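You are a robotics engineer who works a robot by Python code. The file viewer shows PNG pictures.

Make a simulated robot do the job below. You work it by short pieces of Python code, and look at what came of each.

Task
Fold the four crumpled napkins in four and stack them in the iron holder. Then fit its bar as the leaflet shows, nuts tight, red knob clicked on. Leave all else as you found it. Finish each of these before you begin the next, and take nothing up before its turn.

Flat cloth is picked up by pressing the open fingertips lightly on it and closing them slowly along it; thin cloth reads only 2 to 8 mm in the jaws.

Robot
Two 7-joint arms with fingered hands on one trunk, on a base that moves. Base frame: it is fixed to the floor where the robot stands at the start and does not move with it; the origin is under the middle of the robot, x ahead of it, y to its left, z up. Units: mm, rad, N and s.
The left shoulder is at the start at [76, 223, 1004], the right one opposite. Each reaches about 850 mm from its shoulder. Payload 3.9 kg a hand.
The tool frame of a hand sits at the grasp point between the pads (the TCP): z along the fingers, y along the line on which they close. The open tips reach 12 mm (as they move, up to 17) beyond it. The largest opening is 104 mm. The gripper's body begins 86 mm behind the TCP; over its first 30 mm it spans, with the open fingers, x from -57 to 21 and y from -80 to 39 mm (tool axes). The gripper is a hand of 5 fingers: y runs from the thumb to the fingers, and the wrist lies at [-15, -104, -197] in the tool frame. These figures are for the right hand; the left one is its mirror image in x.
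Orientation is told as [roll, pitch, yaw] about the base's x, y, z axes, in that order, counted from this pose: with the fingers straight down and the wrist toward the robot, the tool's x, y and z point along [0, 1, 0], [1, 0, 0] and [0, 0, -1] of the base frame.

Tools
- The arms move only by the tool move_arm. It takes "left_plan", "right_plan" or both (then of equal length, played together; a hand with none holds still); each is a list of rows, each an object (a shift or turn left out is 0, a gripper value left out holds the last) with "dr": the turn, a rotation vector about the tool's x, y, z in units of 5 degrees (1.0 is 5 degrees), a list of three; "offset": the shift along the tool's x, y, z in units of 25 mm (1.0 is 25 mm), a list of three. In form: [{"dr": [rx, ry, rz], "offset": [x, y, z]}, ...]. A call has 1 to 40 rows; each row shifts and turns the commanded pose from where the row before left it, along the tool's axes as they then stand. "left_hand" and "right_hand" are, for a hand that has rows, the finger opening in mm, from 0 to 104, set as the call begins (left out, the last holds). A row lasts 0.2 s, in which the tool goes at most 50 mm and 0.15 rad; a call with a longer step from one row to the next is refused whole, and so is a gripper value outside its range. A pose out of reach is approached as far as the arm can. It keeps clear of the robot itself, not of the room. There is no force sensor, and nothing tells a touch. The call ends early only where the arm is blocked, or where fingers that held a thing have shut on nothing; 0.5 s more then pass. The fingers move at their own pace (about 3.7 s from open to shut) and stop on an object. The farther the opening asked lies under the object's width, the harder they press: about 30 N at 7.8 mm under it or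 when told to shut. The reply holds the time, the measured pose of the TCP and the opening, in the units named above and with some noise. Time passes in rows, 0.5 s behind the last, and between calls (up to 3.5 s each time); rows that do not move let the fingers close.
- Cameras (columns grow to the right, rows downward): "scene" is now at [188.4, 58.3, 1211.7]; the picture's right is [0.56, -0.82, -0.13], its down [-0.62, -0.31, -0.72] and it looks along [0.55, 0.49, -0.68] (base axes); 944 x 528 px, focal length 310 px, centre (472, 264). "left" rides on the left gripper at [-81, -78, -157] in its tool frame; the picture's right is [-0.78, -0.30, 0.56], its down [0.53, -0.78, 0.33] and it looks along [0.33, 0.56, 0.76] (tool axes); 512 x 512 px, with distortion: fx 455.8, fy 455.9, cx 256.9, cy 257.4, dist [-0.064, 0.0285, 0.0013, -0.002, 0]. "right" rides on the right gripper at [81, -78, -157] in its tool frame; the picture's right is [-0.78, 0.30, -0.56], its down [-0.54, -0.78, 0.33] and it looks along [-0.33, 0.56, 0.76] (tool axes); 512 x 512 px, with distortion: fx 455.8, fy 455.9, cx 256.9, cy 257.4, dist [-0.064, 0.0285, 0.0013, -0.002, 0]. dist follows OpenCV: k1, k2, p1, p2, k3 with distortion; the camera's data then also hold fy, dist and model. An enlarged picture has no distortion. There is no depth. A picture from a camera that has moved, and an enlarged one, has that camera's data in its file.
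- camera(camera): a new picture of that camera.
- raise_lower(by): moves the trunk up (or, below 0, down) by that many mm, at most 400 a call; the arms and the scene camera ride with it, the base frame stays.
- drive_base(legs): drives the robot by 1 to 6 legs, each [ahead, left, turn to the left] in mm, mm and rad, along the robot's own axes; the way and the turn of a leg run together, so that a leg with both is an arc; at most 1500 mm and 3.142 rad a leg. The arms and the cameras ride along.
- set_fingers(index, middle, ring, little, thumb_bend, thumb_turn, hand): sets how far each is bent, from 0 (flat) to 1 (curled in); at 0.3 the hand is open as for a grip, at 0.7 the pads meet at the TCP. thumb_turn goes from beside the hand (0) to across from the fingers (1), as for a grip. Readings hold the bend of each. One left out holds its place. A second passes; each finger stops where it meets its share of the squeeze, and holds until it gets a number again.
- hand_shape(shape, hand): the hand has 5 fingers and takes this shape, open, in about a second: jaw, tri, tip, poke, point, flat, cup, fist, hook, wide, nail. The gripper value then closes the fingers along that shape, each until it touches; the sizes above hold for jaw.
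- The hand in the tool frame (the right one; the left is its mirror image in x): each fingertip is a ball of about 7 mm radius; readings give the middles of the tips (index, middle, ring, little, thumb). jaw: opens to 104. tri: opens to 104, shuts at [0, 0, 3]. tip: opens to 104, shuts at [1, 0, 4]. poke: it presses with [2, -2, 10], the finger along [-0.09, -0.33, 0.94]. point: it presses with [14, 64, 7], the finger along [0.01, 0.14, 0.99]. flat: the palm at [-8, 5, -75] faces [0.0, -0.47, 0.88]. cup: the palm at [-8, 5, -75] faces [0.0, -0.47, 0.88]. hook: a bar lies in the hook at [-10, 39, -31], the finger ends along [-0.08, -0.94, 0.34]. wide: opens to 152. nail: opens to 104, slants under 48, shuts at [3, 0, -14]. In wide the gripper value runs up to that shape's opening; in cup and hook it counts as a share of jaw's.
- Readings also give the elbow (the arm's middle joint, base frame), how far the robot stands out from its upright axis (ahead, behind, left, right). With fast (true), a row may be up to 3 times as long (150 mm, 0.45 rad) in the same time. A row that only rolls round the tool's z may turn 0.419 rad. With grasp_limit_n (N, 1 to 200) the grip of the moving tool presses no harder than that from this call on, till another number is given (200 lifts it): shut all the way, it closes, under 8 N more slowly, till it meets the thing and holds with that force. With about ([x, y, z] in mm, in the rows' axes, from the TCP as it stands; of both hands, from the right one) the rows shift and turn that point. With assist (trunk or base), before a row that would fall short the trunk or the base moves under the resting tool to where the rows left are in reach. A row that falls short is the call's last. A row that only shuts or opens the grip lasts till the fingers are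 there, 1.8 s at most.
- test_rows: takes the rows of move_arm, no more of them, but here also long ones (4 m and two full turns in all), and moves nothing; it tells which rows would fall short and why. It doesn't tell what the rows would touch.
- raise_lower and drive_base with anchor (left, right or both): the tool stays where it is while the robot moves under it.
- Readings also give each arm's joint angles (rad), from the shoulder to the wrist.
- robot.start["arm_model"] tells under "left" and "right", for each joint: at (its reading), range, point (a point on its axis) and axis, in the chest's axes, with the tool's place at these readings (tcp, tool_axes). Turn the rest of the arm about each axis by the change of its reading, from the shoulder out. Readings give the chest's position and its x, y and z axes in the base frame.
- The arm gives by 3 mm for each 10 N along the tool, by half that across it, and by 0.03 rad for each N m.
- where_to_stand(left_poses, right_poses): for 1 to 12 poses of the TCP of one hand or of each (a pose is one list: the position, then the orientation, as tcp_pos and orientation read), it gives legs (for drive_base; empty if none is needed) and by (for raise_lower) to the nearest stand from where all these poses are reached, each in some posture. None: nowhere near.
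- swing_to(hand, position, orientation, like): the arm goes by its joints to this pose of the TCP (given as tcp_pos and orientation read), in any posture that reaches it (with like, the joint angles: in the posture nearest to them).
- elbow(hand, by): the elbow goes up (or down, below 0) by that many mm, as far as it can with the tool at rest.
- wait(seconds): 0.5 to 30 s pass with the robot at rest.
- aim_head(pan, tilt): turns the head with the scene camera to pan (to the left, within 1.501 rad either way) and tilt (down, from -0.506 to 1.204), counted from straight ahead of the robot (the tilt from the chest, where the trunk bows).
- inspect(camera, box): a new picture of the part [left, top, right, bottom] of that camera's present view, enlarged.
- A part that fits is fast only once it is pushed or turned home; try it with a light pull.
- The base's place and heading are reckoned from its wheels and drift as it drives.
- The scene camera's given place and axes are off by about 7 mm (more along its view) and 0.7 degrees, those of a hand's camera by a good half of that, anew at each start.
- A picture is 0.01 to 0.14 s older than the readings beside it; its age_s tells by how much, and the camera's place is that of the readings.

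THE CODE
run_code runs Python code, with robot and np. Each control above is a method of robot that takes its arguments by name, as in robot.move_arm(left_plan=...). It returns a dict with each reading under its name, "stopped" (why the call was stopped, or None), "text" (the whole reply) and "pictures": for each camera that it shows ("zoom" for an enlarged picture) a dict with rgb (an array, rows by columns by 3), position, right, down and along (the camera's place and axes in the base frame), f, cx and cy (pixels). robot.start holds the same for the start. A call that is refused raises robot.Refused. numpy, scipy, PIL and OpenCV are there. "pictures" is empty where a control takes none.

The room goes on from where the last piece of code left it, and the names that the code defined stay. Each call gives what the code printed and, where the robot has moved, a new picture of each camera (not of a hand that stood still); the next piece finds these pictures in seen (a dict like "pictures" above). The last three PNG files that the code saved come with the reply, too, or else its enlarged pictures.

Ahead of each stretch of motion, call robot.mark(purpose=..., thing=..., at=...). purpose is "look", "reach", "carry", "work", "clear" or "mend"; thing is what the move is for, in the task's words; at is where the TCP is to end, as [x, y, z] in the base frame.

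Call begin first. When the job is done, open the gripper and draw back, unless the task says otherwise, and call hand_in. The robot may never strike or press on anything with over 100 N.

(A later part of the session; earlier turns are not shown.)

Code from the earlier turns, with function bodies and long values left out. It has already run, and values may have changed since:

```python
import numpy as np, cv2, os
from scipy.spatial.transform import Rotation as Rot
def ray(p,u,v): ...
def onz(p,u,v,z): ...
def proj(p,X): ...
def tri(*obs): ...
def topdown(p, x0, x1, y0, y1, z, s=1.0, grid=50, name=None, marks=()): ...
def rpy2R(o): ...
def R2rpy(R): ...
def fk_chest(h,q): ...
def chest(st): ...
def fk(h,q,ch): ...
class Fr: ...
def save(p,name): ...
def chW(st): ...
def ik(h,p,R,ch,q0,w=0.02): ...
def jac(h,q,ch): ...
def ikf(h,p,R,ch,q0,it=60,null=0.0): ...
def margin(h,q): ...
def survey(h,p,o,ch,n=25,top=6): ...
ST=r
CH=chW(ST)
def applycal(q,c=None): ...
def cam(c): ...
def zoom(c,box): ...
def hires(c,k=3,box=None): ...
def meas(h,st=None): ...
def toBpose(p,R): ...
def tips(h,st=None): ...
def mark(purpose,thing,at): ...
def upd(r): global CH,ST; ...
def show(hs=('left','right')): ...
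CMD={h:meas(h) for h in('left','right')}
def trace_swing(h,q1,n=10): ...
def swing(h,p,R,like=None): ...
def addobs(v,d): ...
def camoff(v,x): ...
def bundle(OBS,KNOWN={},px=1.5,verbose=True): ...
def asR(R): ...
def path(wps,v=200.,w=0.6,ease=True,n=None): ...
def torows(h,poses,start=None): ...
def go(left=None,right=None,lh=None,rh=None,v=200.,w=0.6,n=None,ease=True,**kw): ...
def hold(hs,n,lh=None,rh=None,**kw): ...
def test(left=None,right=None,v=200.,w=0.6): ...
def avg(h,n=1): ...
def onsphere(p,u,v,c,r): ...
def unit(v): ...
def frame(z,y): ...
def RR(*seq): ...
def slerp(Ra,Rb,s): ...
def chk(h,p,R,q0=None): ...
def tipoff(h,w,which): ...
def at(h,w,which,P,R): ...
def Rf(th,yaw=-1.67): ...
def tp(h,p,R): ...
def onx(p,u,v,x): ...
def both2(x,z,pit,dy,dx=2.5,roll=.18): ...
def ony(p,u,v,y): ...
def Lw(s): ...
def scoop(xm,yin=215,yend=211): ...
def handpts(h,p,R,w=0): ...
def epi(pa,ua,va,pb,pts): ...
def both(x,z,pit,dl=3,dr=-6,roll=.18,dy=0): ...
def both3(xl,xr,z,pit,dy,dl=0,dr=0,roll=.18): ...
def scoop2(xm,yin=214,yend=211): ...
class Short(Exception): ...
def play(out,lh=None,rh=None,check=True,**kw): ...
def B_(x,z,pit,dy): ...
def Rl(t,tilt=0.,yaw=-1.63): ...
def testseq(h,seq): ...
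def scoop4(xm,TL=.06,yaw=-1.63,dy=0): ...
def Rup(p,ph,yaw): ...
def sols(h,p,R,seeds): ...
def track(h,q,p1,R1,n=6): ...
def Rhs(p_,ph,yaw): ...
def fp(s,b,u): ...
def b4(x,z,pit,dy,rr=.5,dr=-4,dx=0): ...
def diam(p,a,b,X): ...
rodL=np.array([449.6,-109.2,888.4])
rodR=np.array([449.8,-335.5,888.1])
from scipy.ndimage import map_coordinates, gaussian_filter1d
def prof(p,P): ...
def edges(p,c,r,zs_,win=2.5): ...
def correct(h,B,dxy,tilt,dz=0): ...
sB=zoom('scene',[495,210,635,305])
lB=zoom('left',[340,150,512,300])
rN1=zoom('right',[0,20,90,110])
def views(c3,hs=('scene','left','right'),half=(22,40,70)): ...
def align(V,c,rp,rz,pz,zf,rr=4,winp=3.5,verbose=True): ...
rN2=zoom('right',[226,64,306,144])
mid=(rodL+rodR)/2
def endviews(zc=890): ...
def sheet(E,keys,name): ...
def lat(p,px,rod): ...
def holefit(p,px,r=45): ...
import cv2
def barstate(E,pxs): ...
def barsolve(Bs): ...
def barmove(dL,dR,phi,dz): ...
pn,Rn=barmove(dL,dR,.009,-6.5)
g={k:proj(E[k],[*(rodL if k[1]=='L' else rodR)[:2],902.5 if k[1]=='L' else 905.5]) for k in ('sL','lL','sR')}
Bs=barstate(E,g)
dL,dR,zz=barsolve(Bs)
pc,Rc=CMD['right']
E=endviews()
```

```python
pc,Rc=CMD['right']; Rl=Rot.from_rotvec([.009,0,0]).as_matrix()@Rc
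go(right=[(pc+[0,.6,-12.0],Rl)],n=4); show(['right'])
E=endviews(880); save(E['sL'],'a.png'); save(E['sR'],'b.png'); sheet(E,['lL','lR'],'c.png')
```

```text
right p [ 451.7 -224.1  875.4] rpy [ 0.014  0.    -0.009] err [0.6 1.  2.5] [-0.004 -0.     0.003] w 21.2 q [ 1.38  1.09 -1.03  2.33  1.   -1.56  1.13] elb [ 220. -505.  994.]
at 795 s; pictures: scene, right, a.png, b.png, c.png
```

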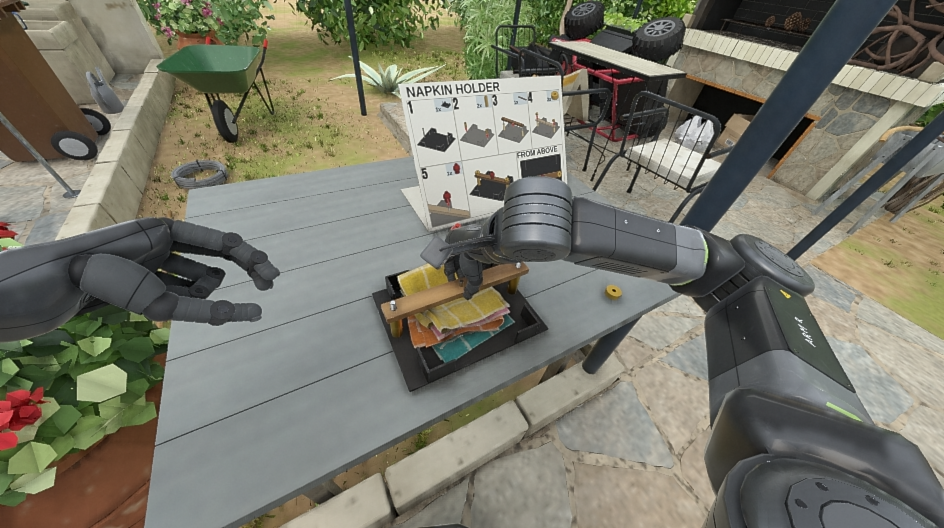

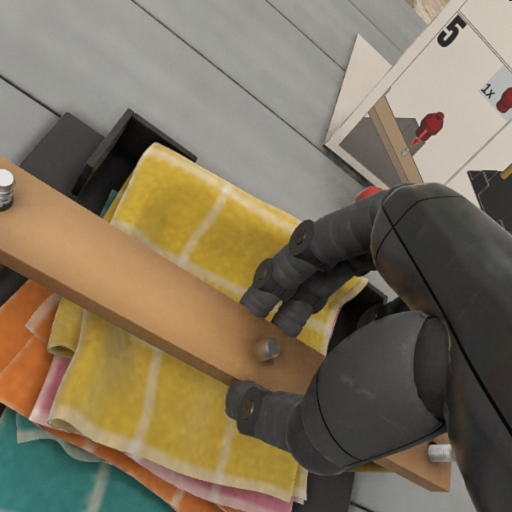

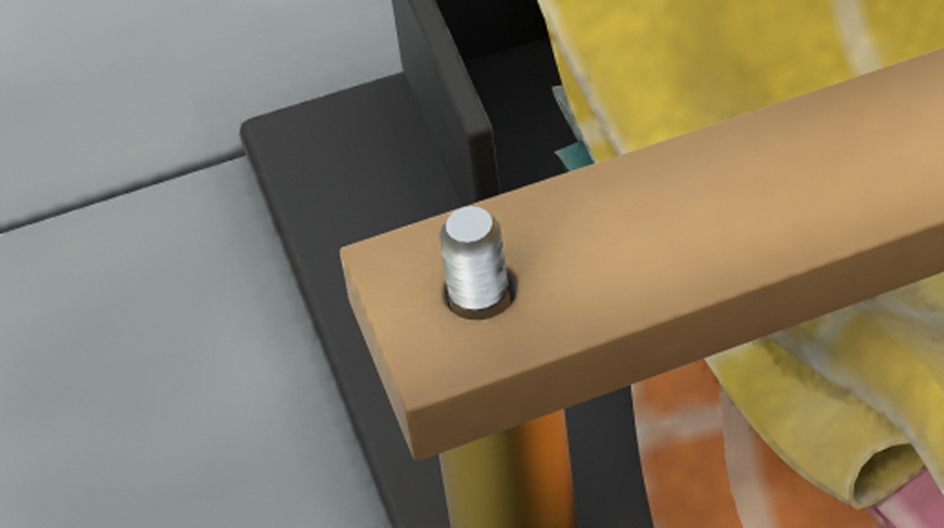

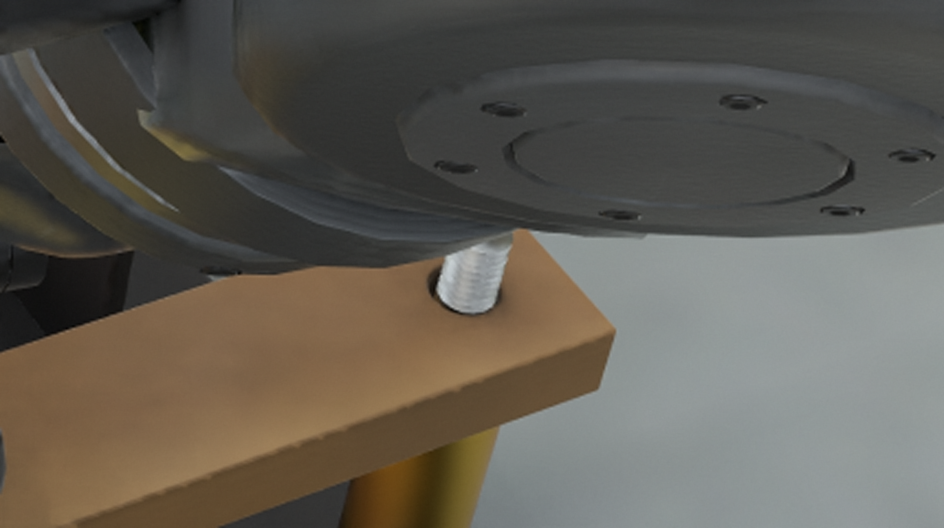

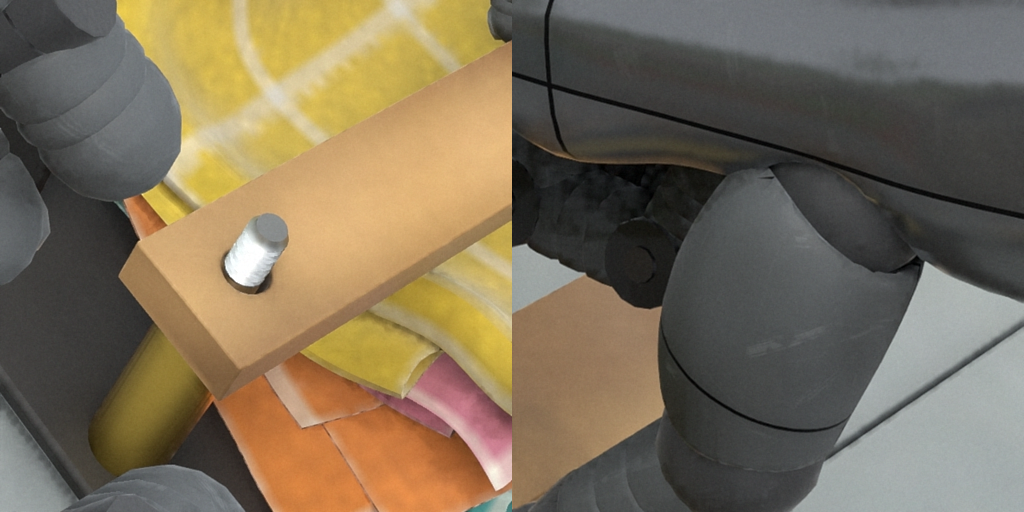

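```python
am=robot.start['arm_model']['right']; print(np.round(am['range'],2).tolist()); TA=np.array(am['tool_axes']); print('j7 axis in tool',TA@np.array(am['axis'][6]), 'pt',TA@(np.array(am['point'][6])-np.array(am['tcp'])))
def sweep(h,P,y0,q0):
    res={}
    for sg in (1,-1):
        q=np.array(q0)
        for k in range(0,40):
            yw=y0+sg*k*.1
            q,e,er,pts=ikf(h,np.array(P,float),RR('z',yw),CH,q,null=.3,it=60)
            if e>1 or er>.01: break
            res[round(yw,1)]=(round(float(margin(h,q)),2),q.round(2),pts[3].round())
    for k in sorted(res)[::3]: print(h,k,*res[k])
    print('range',min(res),max(res))
qn=np.array(ST['right_joint angles'])
sweep('right',[*rodR[:2],890],.3,qn); sweep('right',[*rodL[:2],890],.6,qn); sweep('left',[*rodL[:2],890],-.6,ST['left_joint angles'])
```

```text
[[-1.15, 2.97], [-0.4, 2.57], [-2.57, 2.57], [0.03, 2.51], [-2.86, 2.86], [-2.01, 2.01], [-3.0, 3.0]]
j7 axis in tool [-0.     0.602  0.799] pt [ -14.96   -71.362 -153.37 ]
right -2.2 0.02 [ 2.33  0.74 -2.25  1.72  1.86 -1.9   2.98] [ 279. -433. 1171.]
right -1.9 0.09 [ 2.3   0.8  -2.16  1.85  1.67 -1.92  2.78] [ 270. -449. 1159.]
right -1.6 0.09 [ 2.26  0.89 -2.07  1.98  1.48 -1.92  2.56] [ 257. -468. 1142.]
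right -1.3 0.11 [ 2.19  0.99 -1.95  2.1   1.3  -1.9   2.29] [ 239. -489. 1119.]
right -1.0 0.17 [ 2.08  1.11 -1.8   2.19  1.15 -1.84  1.99] [ 216. -510. 1091.]
right -0.7 0.26 [ 1.9   1.23 -1.58  2.25  1.05 -1.72  1.65] [ 187. -527. 1062.]
right -0.4 0.24 [ 1.67  1.33 -1.31  2.27  1.04 -1.56  1.3 ] [ 156. -539. 1040.]
right -0.1 0.27 [ 1.43  1.41 -1.06  2.25  1.14 -1.36  0.94] [ 129. -545. 1030.]
right 0.2 0.33 [ 1.32  1.46 -0.96  2.18  1.32 -1.19  0.54] [ 111. -549. 1032.]
right 0.5 0.43 [ 1.28  1.47 -0.93  2.08  1.56 -1.11  0.11] [ 108. -549. 1032.]
right 0.8 0.55 [ 1.24  1.43 -0.87  1.96  1.77 -1.16 -0.31] [ 120. -547. 1024.]
right 1.1 0.68 [ 1.22  1.35 -0.81  1.83  1.91 -1.32 -0.66] [ 142. -541. 1010.]
right 1.4 0.53 [ 1.33  1.27 -0.91  1.71  2.02 -1.48 -0.96] [ 169. -532. 1008.]
right 1.7 0.39 [ 1.53  1.2  -1.14  1.59  2.12 -1.62 -1.25] [ 195. -523. 1020.]
right 2.0 0.26 [ 1.69  1.12 -1.35  1.49  2.18 -1.75 -1.52] [ 221. -511. 1038.]
right 2.3 0.15 [ 1.82  1.04 -1.53  1.42  2.22 -1.86 -1.79] [ 244. -497. 1056.]
right 2.6 0.05 [ 1.91  0.96 -1.69  1.38  2.22 -1.96 -2.06] [ 263. -481. 1074.]
range -2.2 2.8
right -1.9 0.0 [ 2.39  0.08 -2.27  1.61  2.21 -1.68  3.  ] [ 331. -236. 1228.]
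right -1.6 0.13 [ 2.36  0.14 -2.17  1.73  1.99 -1.7   2.88] [ 334. -256. 1221.]
right -1.3 0.28 [ 2.33  0.22 -2.08  1.86  1.79 -1.7   2.72] [ 336. -279. 1213.]
right -1.0 0.31 [ 2.29  0.31 -2.    1.99  1.59 -1.7   2.54] [ 337. -308. 1199.]
right -0.7 0.33 [ 2.22  0.42 -1.92  2.1   1.4  -1.68  2.31] [ 336. -342. 1177.]
right -0.4 0.32 [ 2.14  0.55 -1.82  2.2   1.23 -1.63  2.03] [ 331. -379. 1148.]
right -0.1 0.26 [ 2.02  0.68 -1.69  2.25  1.12 -1.55  1.69] [ 319. -415. 1111.]
right 0.2 0.25 [ 1.87  0.79 -1.54  2.27  1.09 -1.43  1.32] [ 303. -444. 1073.]
right 0.5 0.28 [ 1.72  0.87 -1.37  2.24  1.16 -1.31  0.9 ] [ 288. -461. 1039.]
right 0.8 0.35 [ 1.65  0.9  -1.3   2.17  1.34 -1.19  0.49] [ 278. -470. 1026.]
right 1.1 0.45 [ 1.59  0.9  -1.22  2.06  1.55 -1.17  0.05] [ 278. -469. 1014.]
right 1.4 0.57 [ 1.54  0.85 -1.17  1.94  1.75 -1.24 -0.34] [ 287. -458. 1003.]
right 1.7 0.64 [ 1.55  0.78 -1.16  1.81  1.9  -1.36 -0.69] [ 302. -442. 1001.]
right 2.0 0.51 [ 1.6   0.71 -1.22  1.69  2.03 -1.49 -1.  ] [ 320. -423. 1010.]
right 2.3 0.39 [ 1.67  0.63 -1.32  1.57  2.14 -1.62 -1.29] [ 336. -402. 1027.]
right 2.6 0.27 [ 1.76  0.55 -1.44  1.47  2.22 -1.74 -1.57] [ 351. -378. 1047.]
right 2.9 0.16 [ 1.84  0.46 -1.57  1.4   2.26 -1.84 -1.85] [ 362. -353. 1069.]
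right 3.2 0.08 [ 1.91  0.38 -1.69  1.37  2.26 -1.93 -2.13] [ 368. -328. 1090.]
right 3.5 0.03 [ 1.97  0.31 -1.78  1.38  2.23 -1.98 -2.39] [ 371. -308. 1109.]
right 3.8 0.0 [ 2.02  0.27 -1.84  1.43  2.15 -2.01 -2.65] [ 371. -293. 1125.]
right 4.1 0.0 [ 2.07  0.24 -1.87  1.51  2.05 -2.01 -2.89] [ 369. -285. 1139.]
range -1.9 4.2
left -3.2 0.0 [ 1.82 -0.29 -1.52  0.69  2.15 -2.   -2.08] [ 368.  109. 1066.]
left -2.9 0.16 [ 1.77 -0.17 -1.43  0.85  2.14 -1.85 -1.75] [ 380.  147. 1054.]
left -2.6 0.32 [ 1.72 -0.05 -1.35  1.03  2.08 -1.68 -1.43] [ 387.  184. 1038.]
left -2.3 0.45 [ 1.66  0.05 -1.29  1.22  1.98 -1.52 -1.11] [ 388.  218. 1022.]
left -2.0 0.54 [ 1.63  0.14 -1.26  1.39  1.84 -1.37 -0.77] [ 386.  247. 1011.]
left -1.7 0.61 [ 1.62  0.21 -1.27  1.55  1.68 -1.24 -0.4 ] [ 383.  270. 1009.]
left -1.4 0.65 [ 1.65  0.25 -1.32  1.69  1.49 -1.16  0.02] [ 382.  285. 1019.]
left -1.1 0.67 [ 1.71  0.26 -1.4   1.79  1.3  -1.15  0.46] [ 382.  288. 1037.]
left -0.8 0.64 [ 1.8   0.24 -1.48  1.85  1.15 -1.22  0.89] [ 383.  278. 1062.]
left -0.5 0.57 [ 1.89  0.17 -1.57  1.87  1.1  -1.33  1.28] [ 384.  257. 1090.]
left -0.2 0.48 [ 1.99  0.08 -1.66  1.83  1.14 -1.44  1.62] [ 379.  226. 1122.]
left 0.1 0.37 [ 2.08 -0.03 -1.73  1.75  1.25 -1.54  1.91] [ 370.  191. 1149.]
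left 0.4 0.26 [ 2.15 -0.14 -1.79  1.64  1.41 -1.62  2.14] [ 359.  157. 1165.]
left 0.7 0.17 [ 2.18 -0.24 -1.84  1.49  1.57 -1.7   2.33] [ 348.  126. 1172.]
left 1.0 0.08 [ 2.19 -0.32 -1.89  1.32  1.73 -1.79  2.5 ] [ 339.  100. 1169.]
left 1.3 0.01 [ 2.17 -0.39 -1.94  1.14  1.88 -1.87  2.67] [ 333.   79. 1159.]
range -3.2 1.3
at 795 s; pictures: none, as the robot has not moved
```

```python
N1=np.array([364.6,-518.5]); yN=1.218; RN=RR('z',yN)
pc,Rc=CMD['right']
print(track('right',np.array(ST['right_joint angles']),[*N1,812],RN))
mark('clear','bar',pc+[0,0,35])
hold(['right'],3,rh=44)
mark('reach','nut',[*N1,812.3])
go(right=[(pc+[0,0,30],Rc),((440,-300,922),slerp(Rc,RN,.3)),((385,-460,905),slerp(Rc,RN,.8)),(np.array([*N1,840])-[1.2,1.2,0],RN)],v=[110,200,200,140],w=.9)
show(['right']); print(tips('right'))
V=views([*N1,812],half=(22,60,60)) if False else None
pr=cam('right'); u_,v_=proj(pr,[*N1,808]); rN=zoom('right',[u_-60,v_-60,u_+60,v_+60]); save(rN,'a.png'); print(proj(rN,[*N1,811.5]))
E=endviews(878); save(E['sR'],'b.png'); sheet(E,['lL','lR'],'c.png')
```

```text
(0.2, array([ 1.34,  1.67, -1.31,  1.5 ,  2.27, -1.34, -1.51]), array([  51., -553., 1052.]), array([ 343., -622., 1009.]))
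right p [ 364.7 -517.6  841.4] rpy [ 0.005 -0.004  1.221] err [1.3 2.1 1.4] [0.005 0.003 0.003] w 43.6 q [ 1.2   1.68 -1.11  1.5   2.28 -1.41 -1.47] elb [  49. -550. 1061.]
[[ 366.478 -487.947  836.656]
 [ 382.279 -493.073  836.876]
 [ 386.75  -533.917  896.338]
 [ 395.952 -538.26   902.884]
 [ 353.882 -547.014  838.375]]
[270.464 251.17 ]
at 801 s; pictures: scene, right, a.png, b.png, c.png
```

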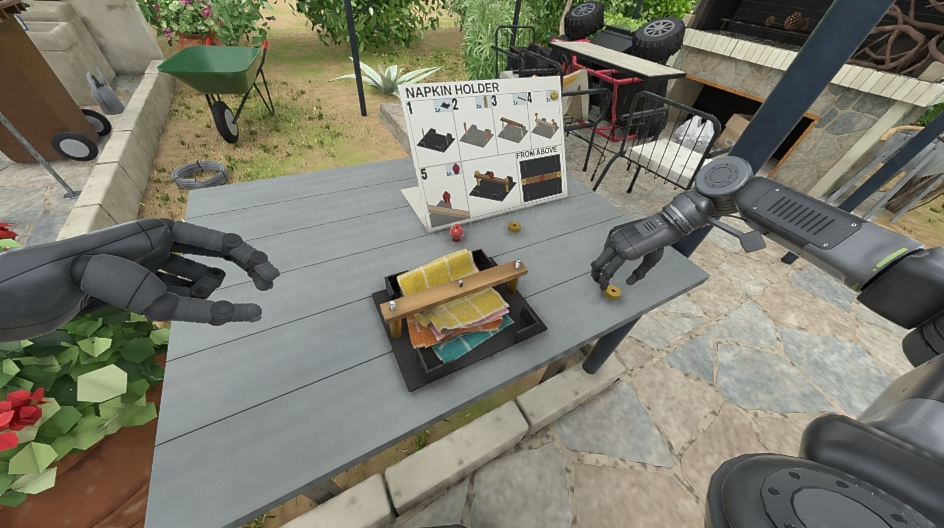

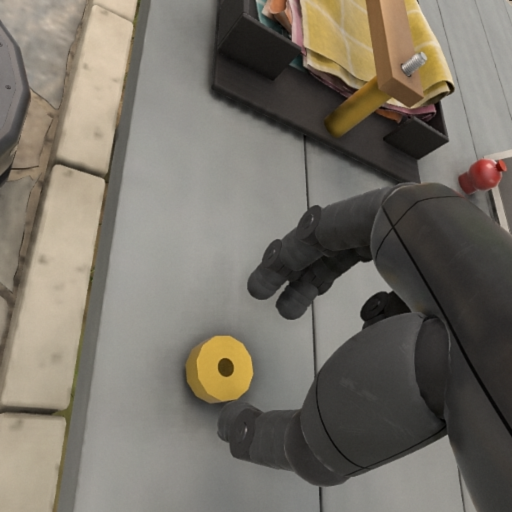

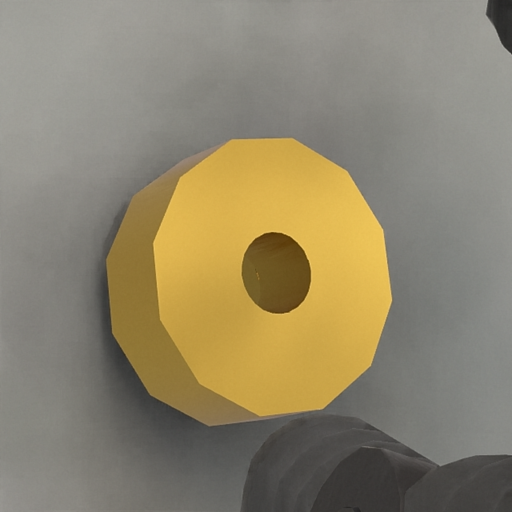

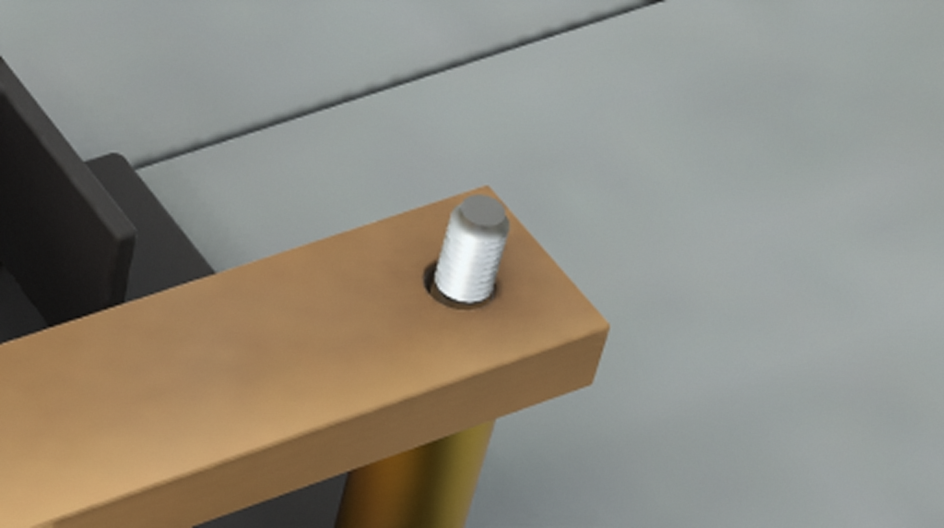

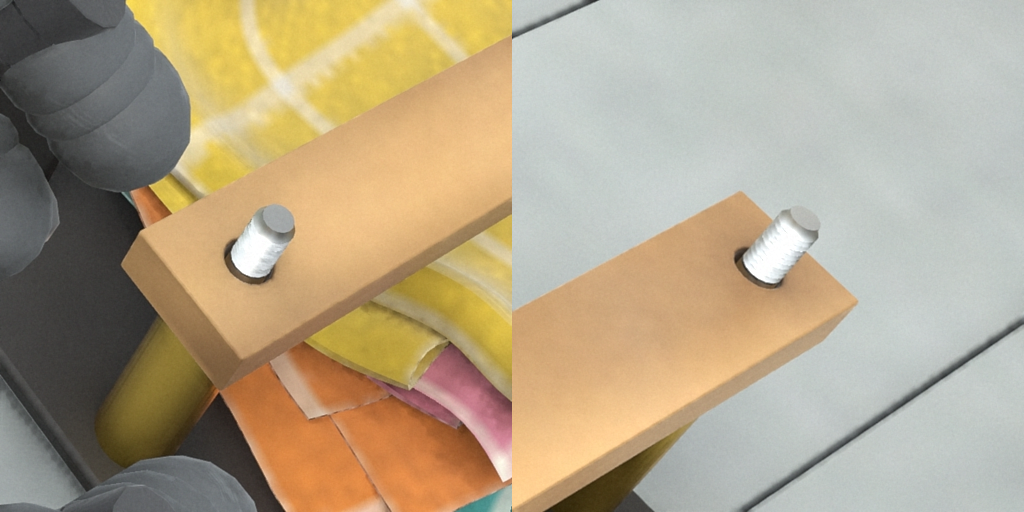

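```python
from scipy.optimize import least_squares
top=np.array([(232,139),(293,138),(347,171),(383,231),(392,300),(371,366),(324,409),(259,416),(199,383),(160,318),(153,243),(180,177)],float)
bot={11:(134,193),10:(107,259),9:(113,332),8:(150,394),7:(211,425)}
def nutpts(c,Rr,a0,T_,rv=(0,0)):
    an=a0-np.arange(12)*np.pi/6; Q=Rot.from_rotvec([rv[0],rv[1],0]).as_matrix()
    P=np.stack([Rr*np.cos(an),Rr*np.sin(an),0*an],1)
    return c+P@Q.T, c+(P-[0,0,T_])@Q.T
X0=onz(rN,*top[0],811.5)-onz(rN,276.5,273,811.5); a0=np.arctan2(X0[1],X0[0])
def res_(x):
    t_,b_=nutpts(np.array([x[0],x[1],800+x[4]]),x[2],x[3],x[4])
    return np.r_[(proj(rN,t_)-top).ravel(),(proj(rN,b_[list(bot)])-np.array(list(bot.values()))).ravel()]
s_=least_squares(res_,[364.6,-518.5,15.3,a0,11.5]); print(s_.x,np.abs(s_.fun).max())
sN=zoom('scene',[585,272,641,312]); print(proj(sN,[s_.x[0],s_.x[1],800+s_.x[4]])); save(sN,'a.png')
print(tri((rN,276.5,273),(rN1,244,221)))
```

```text
[ 365.716 -520.627   15.454    2.006   11.124] 1.9596722174962053
[448.664 250.114]
(array([ 362.22 , -521.881,  816.306]), [0.4, 0.4])
at 801 s; pictures: a.png
```

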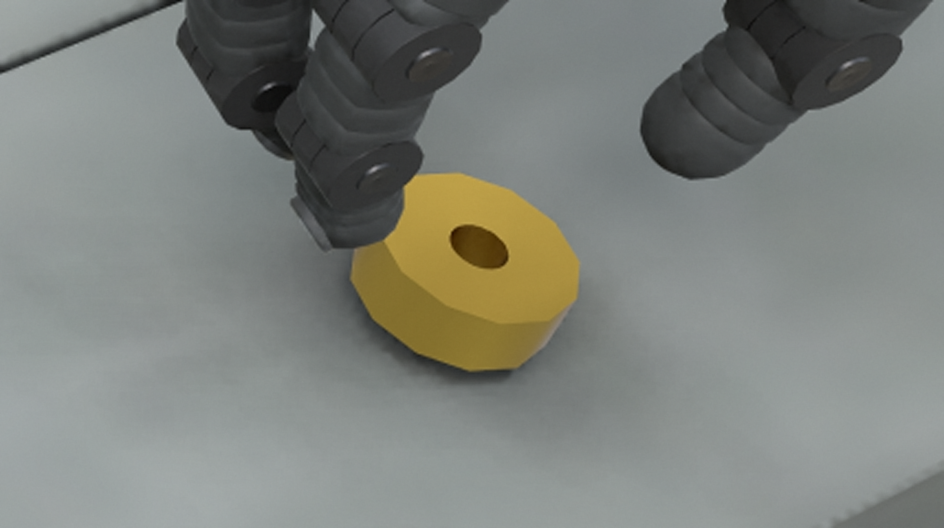

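```python
print(tri((rN,276.5,273),(sN,479,246.5)),tri((rN,276.5,273),(sN,479,246.5),(rN1,244,221)))
print('far',tri((rN2,287,233),(sB,193,86),(lB,76,106)))
for z_ in (811,814,816): print(z_,onz(rN,276.5,273,z_),onz(sN,479,246.5,z_),onz(rN1,244,221,z_))
a=zoom('scene',[525,85,565,145]); save(a,'a.png')
b=zoom('scene',[500,216,530,238]); save(b,'b.png')
pl=cam('left'); u_,v_=proj(pl,[613,-452,810]); save(zoom('left',[u_-22,v_-22,u_+22,v_+22]),'c.png')
```

```text
(array([ 362.902, -521.594,  815.158]), [0.4, 0.4]) (array([ 362.635, -521.433,  815.324]), [0.6, 0.3, 0.4])
far (array([ 613.878, -452.999,  815.592]), [0.3, 0.6, 0.4])
811 [ 365.772 -520.681  811.   ] [ 364.351 -525.777  811.   ] [ 364.732 -518.164  811.   ]
814 [ 364.053 -521.331  814.   ] [ 362.97  -522.577  814.   ] [ 363.022 -520.358  814.   ]
816 [ 362.907 -521.764  816.   ] [ 362.05  -520.444  816.   ] [ 361.883 -521.822  816.   ]
at 801 s; pictures: a.png, b.png, c.png
```

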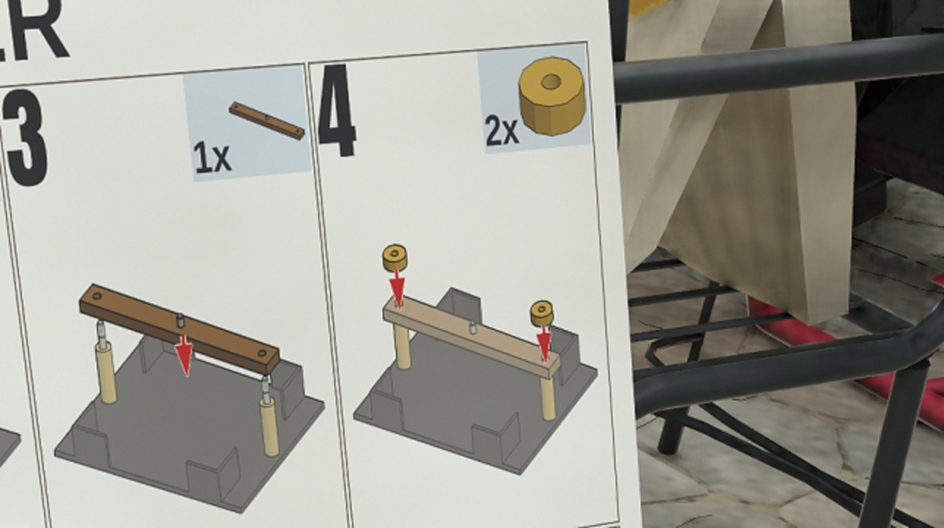

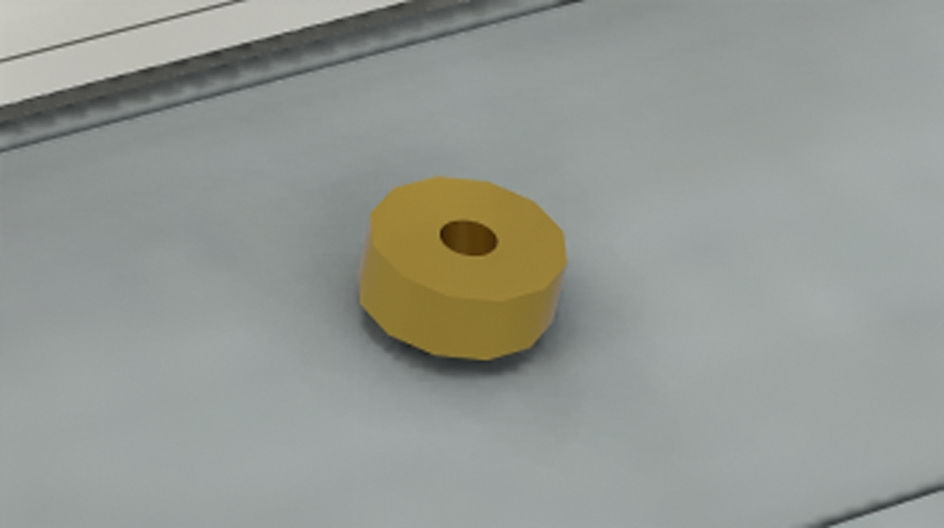

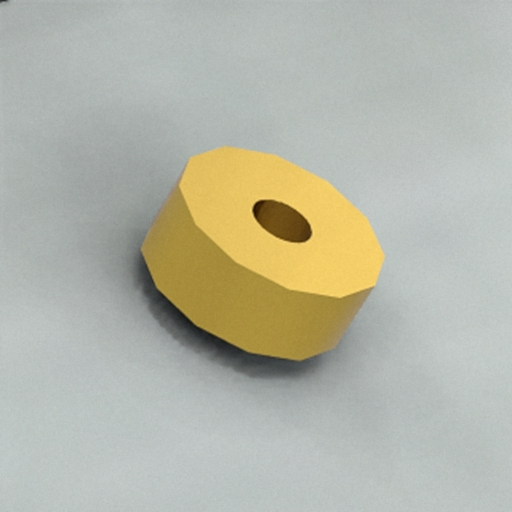

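```python
N1=onz(rN,276.5,273,815.2)[:2]; print(N1)
pgn=np.array([*N1,814.0])-RN@np.array([0,.3,0])-[1.3,2.0,1.2]
go(right=[(pgn,RN)],v=70); show(['right'])
pr=cam('right'); u_,v_=proj(pr,[*N1,812]); bx=[u_-65,v_-65,u_+65,v_+65]; rN=zoom('right',bx); save(rN,'a.png'); print(proj(rN,[*N1,815.2]))
pm,Rm=meas('right'); print(Rm.T@(np.array([*N1,815.2])-pm))
```

```text
[ 363.366 -521.591]
right p [ 363.8 -522.4  814.3] rpy [ 0.005 -0.004  1.221] err [1.8 1.5 1.5] [0.005 0.003 0.003] w 43.6 q [ 1.17  1.67 -1.16  1.48  2.3  -1.35 -1.54] elb [  52. -550. 1059.]
[271.054 249.148]
[ 0.642  0.597 -0.894]
at 802 s; pictures: scene, right, a.png
```

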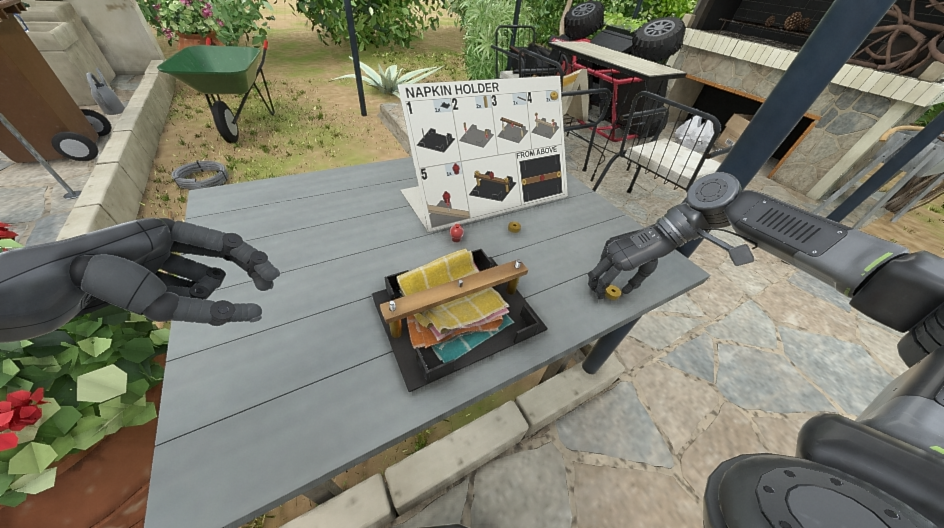

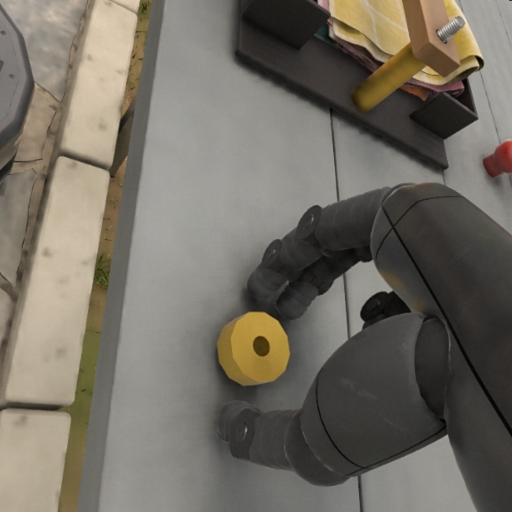

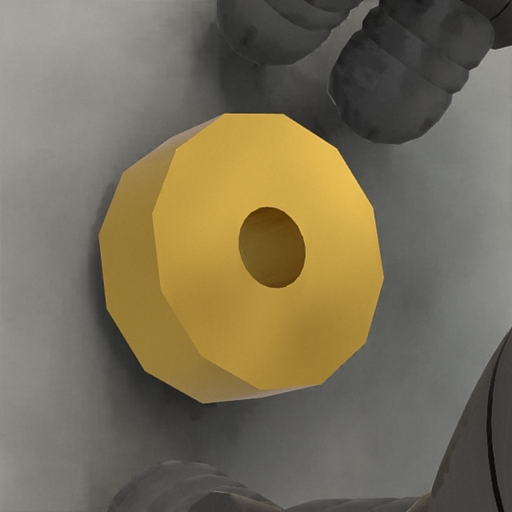

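```python
mark('carry','nut',[rodR[0],rodR[1],900])
hold(['right'],6,rh=0,grasp_limit_n=15); show(['right']); print(ST['right_fingertips'])
rNg=zoom('right',bx); save(rNg,'a.png')
sN=zoom('scene',[585,272,641,312]); save(sN,'b.png')
```

```text
right p [ 363.8 -522.3  814.7] rpy [ 0.005 -0.004  1.221] err [1.8 1.6 1.9] [0.005 0.003 0.003] w 19.4 q [ 1.17  1.67 -1.16  1.48  2.3  -1.35 -1.54] elb [  52. -550. 1059.]
[[9.4, 16.6, 4.0], [-7.8, 14.5, 2.6], [-25.0, -6.2, -65.1], [-37.1, -4.8, -69.6], [-1.0, -20.0, 2.6]]
at 804 s; pictures: scene, right, a.png, b.png
```

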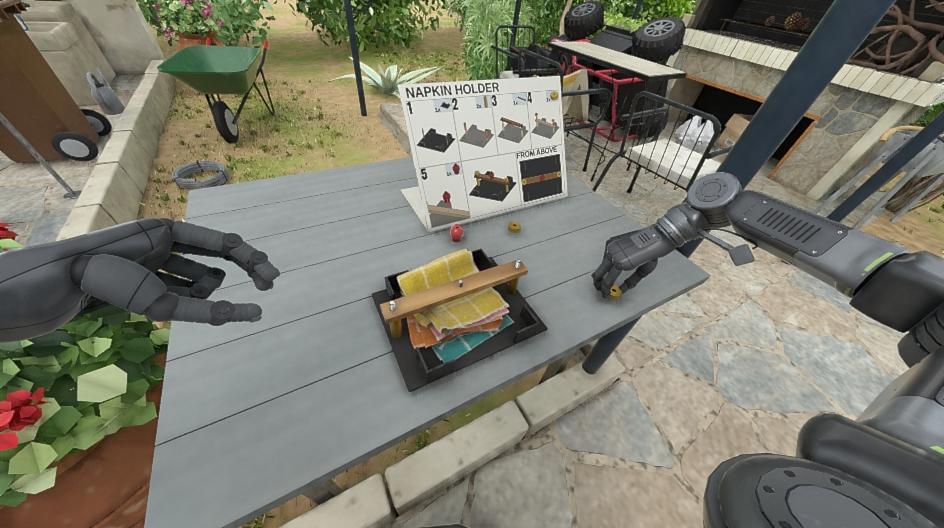

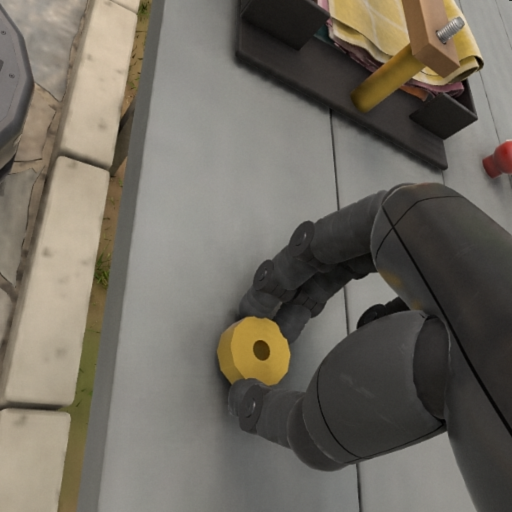

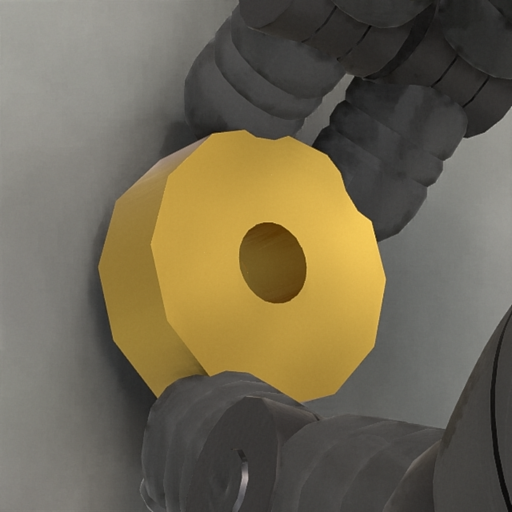

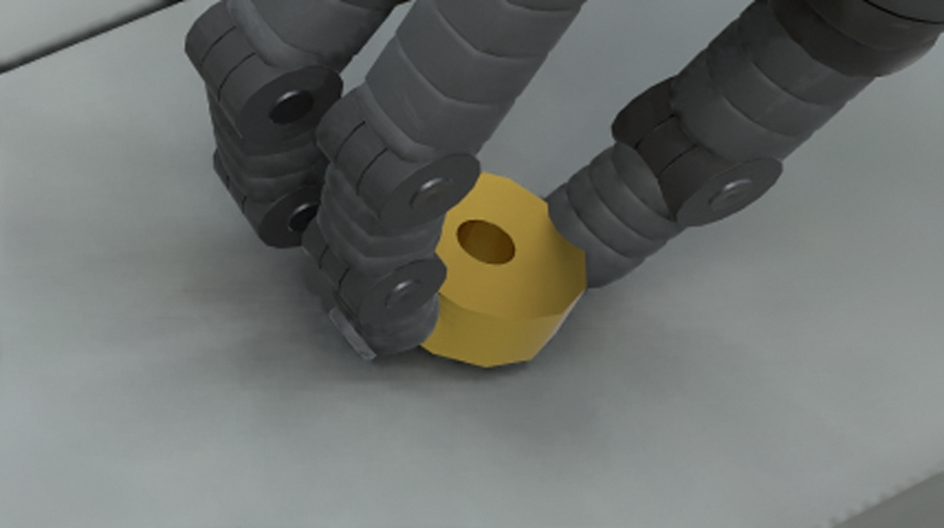

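```python
pc,Rc=CMD['right']; pm,Rm=meas('right'); nutT=Rm.T@(onz(rNg,273,262.5,815.2)-pm); print(nutT)
pa=np.array([rodR[0],rodR[1],909.5])-RN@nutT-[1,1.6,1.6]
go(right=[(pc+[0,1,28],Rc),((400,-450,905),Rc),(pa+[-6,-14,9],Rc),(pa,Rc)],v=[90,200,190,70]); show(['right'])
def nutviews(rod,z_=900,h='right'):
    V={}
    ps_=cam('scene'); u_,v_=proj(ps_,[rod[0],rod[1],z_]); V['scene']=zoom('scene',[u_-36,v_-20,u_+36,v_+20])
    o='left' if h=='right' else 'right'
    pl=cam(o); u_,v_=proj(pl,[rod[0],rod[1],z_]); hw=32
    if hw<u_<512-hw and hw<v_<512-hw: V[o]=zoom(o,[u_-hw,v_-hw,u_+hw,v_+hw])
    V[h]=zoom(h,[177,284,307,414] if h=='right' else [205,284,335,414])
    return V
V=nutviews(rodR)
for c,nm in zip(V,'abc'): save(V[c],nm+'.png')
```

```text
[-0.345 -0.446 -0.504]
right p [ 449.9 -334.3  909.6] rpy [ 0.005 -0.002  1.221] err [1.3 2.3 2.2] [0.004 0.004 0.003] w 19.8 q [ 1.43  1.33 -0.99  1.77  2.01 -1.39 -0.78] elb [ 153. -536. 1025.]
at 807 s; pictures: scene, right, a.png, b.png, c.png
```

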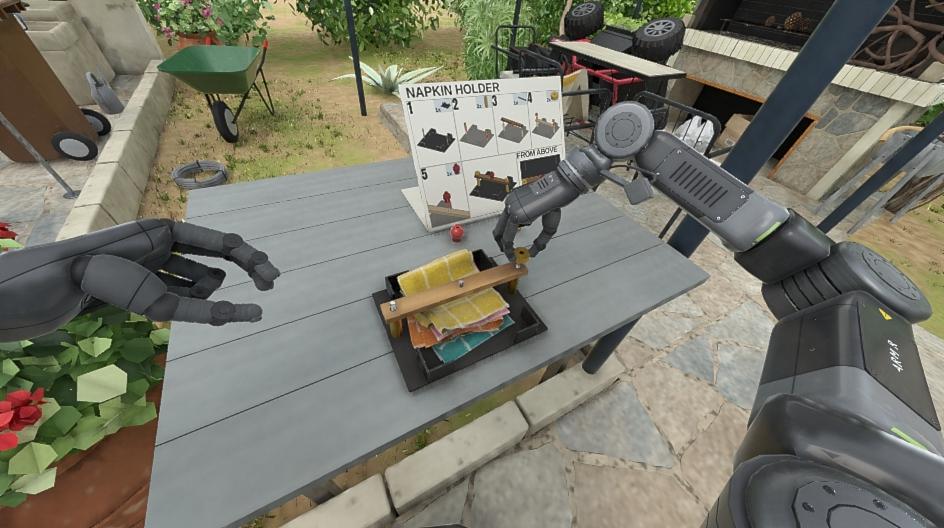

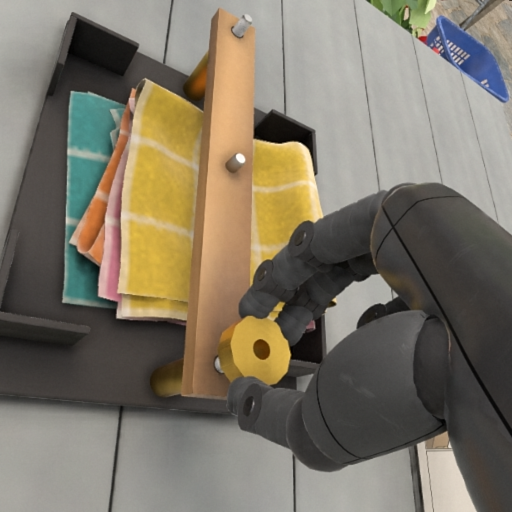

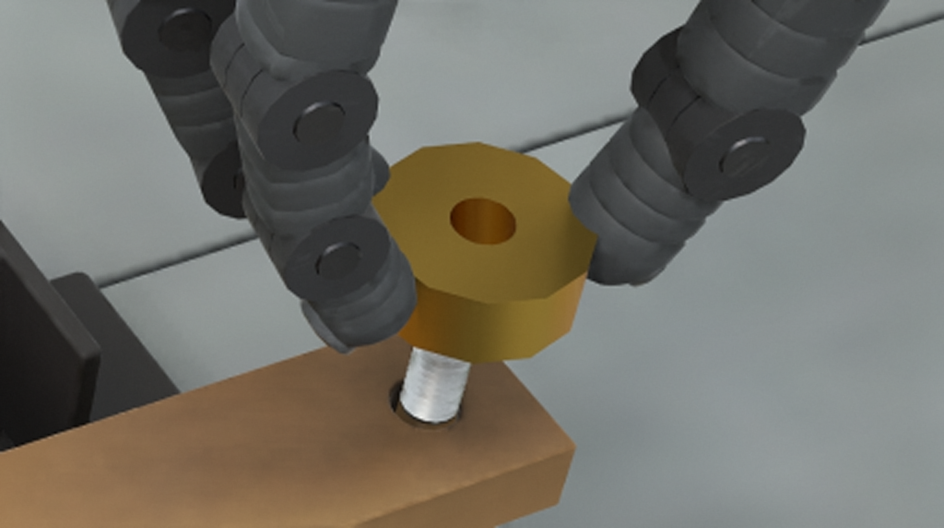

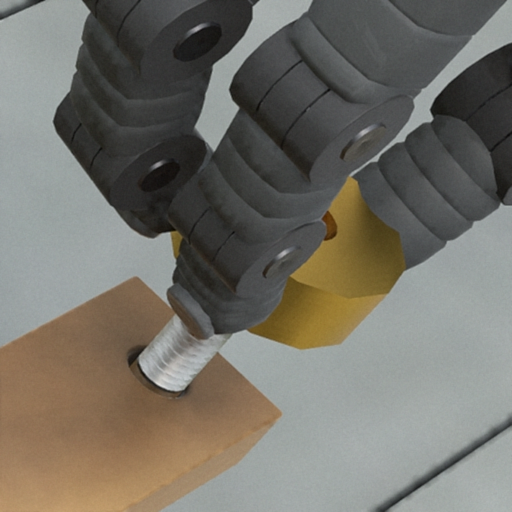

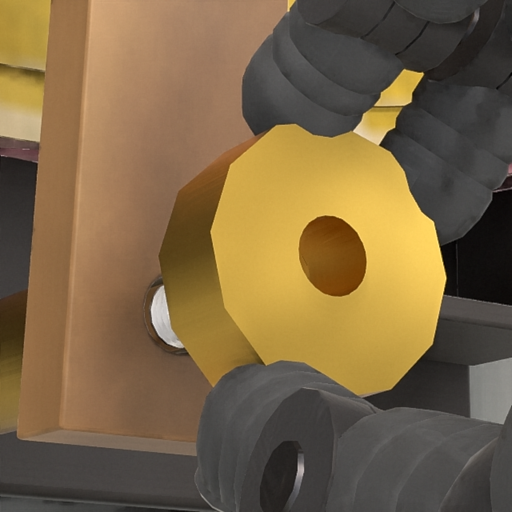

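```python
NR,NT=15.15,10.9
def nutfit(obs,c0,verbose=True):
    """obs: list of (pic, hole px, top vertices, bottom vertices)"""
    best=None
    def res_(x):
        t_,b_=nutpts(x[:3],NR,x[3],NT,x[4:6]); r=[]
        for p,hp,tv,bv in obs:
            sc=np.linalg.norm(x[:3]-p['position'])/p['f']
            if hp is not None: r+=list(2*sc*(proj(p,x[:3])-hp))
            for P,vs in ((t_,tv),(b_,bv)):
                Q=proj(p,P)
                for v in vs: r+=list(sc*(Q[np.linalg.norm(Q-v,axis=1).argmin()]-v))
        return np.array(r)
    for a0 in np.linspace(0,np.pi/6,6,endpoint=False):
        s=least_squares(res_,[*c0,a0,0,0],loss='soft_l1',f_scale=.3)
        if best is None or s.cost<best.cost: best=s
    x=best.x
    if verbose: print('nut',x[:3].round(2),'ang',round(x[3]%(np.pi/6),3),'rv',x[4:].round(3),'maxres',np.abs(best.fun).max().round(2))
    return x
oR=(V['right'],(332.5,255.5),[(273,126),(232,165),(211,232),(221,307),(392,389),(434,345),(446,278)],[(180,190),(159,257)])
oS=(V['scene'],(482.5,220.5),[(422,148),(478,142),(534,156),(548,296),(491,301),(435,288)],[(528,356),(473,363),(571,331)])
c0=tri((V['right'],332.5,255.5),(V['scene'],482.5,220.5)); print(c0)
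for o_ in ([oR],[oS],[oR,oS]): x_=nutfit(o_,c0[0])
print('lat nut',lat(V['scene'],(482.5,220.5),rodR),lat(V['right'],(332.5,255.5),rodR))
for k in V: print(k,edges(V[k],rodR,4,[875.5,877,878.5,880,882],win=1.5)[1].T)
print('bar hole right cam',lat(V['right'],(175,315.5),rodR),'scene',lat(V['scene'],(427,404),rodR))
```

```text
(array([ 449.244, -334.789,  910.241]), [0.7, 0.7])
nut [ 450.16 -334.59  910.09] ang 0.492 rv [-0.048 -0.02 ] maxres 0.3
nut [ 450.63 -336.92  907.46] ang 0.508 rv [-0.019 -0.019] maxres 0.56
nut [ 448.98 -334.84  910.33] ang 0.499 rv [-0.031 -0.016] maxres 1.69
lat nut (array([0.702, 0.713, 0.   ]), np.float64(-0.31456935282009457), np.float64(908.8096130632255), np.float64(0.8547407048660969)) (array([-0.37 ,  0.929,  0.   ]), np.float64(0.7358721762942353), np.float64(910.9982542338997), np.float64(1.3643263448026326))
scene [[875.5  877.   878.5  880.   882.  ]
 [  0.24   0.2    0.2    0.18   0.22]
 [  7.96   7.88   7.96   8.     7.92]]
left [[875.5  877.   878.5  880.   882.  ]
 [ -0.4   -0.42  -0.42  -0.4   -0.4 ]
 [  7.96   8.     7.92   7.96   7.96]]
right [[875.5  877.   878.5  880.   882.  ]
 [ -0.28   0.34   1.06   0.78   0.62]
 [  7.64   9.12   7.92   8.64   7.12]]
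bar hole right cam (array([-0.37 ,  0.929,  0.   ]), np.float64(-0.3544989195623662), np.float64(876.6296730456911), np.float64(1.6650541541568964)) scene (array([0.702, 0.713, 0.   ]), np.float64(0.37282916993940873), np.float64(874.7330312022459), np.float64(0.938657353702574))
at 807 s; pictures: none, as the robot has not moved
```

```python
oF=(rN,(272,247.5),[(224,113),(284,114),(335,148),(374,209),(384,278),(367,344),(322,385),(261,390),(201,355),(161,288),(152,213),(176,149)],[(124,171),(99,235),(106,307),(144,371),(202,403)])
xf=nutfit([oF],[*N1,815.2]); xg=nutfit([oR],c0[0])
pm,Rm=meas('right'); print('nut in tool',Rm.T@(xg[:3]-pm))
```

```text
nut [ 363.2  -521.47  815.67] ang 0.433 rv [-0.009  0.01 ] maxres 0.18
nut [ 450.16 -334.59  910.09] ang 0.492 rv [-0.048 -0.02 ] maxres 0.3
nut in tool [-0.325 -0.229 -0.489]
at 807 s; pictures: none, as the robot has not moved
```

```python
Bp=np.array([rodR[0]-1.05,rodR[1]+.13,895.1])
pn,Rn=correct('right',Bp,[1.05,-.13],[-.022,.033],-5)
go(right=[(pn,Rn)],n=3); show(['right'])
V=nutviews(rodR,895)
hs_,ax=holefit(V['scene'],proj(V['scene'],[*rodR[:2],904.5]),36); hr_,ax2=holefit(V['right'],(332.5,255.5),42); print(hs_,ax,hr_,ax2)
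print('lat nut',lat(V['scene'],hs_,rodR),lat(V['right'],hr_,rodR)); print(edges(V['scene'],rodR,4,[875.5,877,878.5],win=1.5)[1].T)
xg=nutfit([(V['right'],)+oR[1:]],[*rodR[:2],905])
for c,nm in zip(V,'abc'): save(V[c],nm+'.png')
```

```text
right p [ 451.2 -335.3  904. ] rpy [ 0.031 -0.024  1.221] err [1.2 1.9 1.6] [ 0.    -0.001  0.003] w 19.1 q [ 1.41  1.33 -0.99  1.74  2.04 -1.38 -0.81] elb [ 153. -536. 1023.]
(490.4734802246094, 218.35316467285156) [44.  66.5] (331.05999755859375, 258.1462707519531) [65.6 82.8]
lat nut (array([0.702, 0.713, 0.   ]), np.float64(-0.47185779370606507), np.float64(904.5920944268878), np.float64(0.8651267794623411)) (array([-0.425,  0.905,  0.   ]), np.float64(-0.8040391362429214), np.float64(906.0133346565993), np.float64(1.376990945306798))
[[875.5  877.   878.5 ]
 [  0.28   0.26   0.3 ]
 [  8.04   8.     7.92]]
nut [ 451.37 -335.47  904.46] ang 0.493 rv [-0.018 -0.003] maxres 0.3
at 808 s; pictures: scene, right, a.png, b.png, c.png
```

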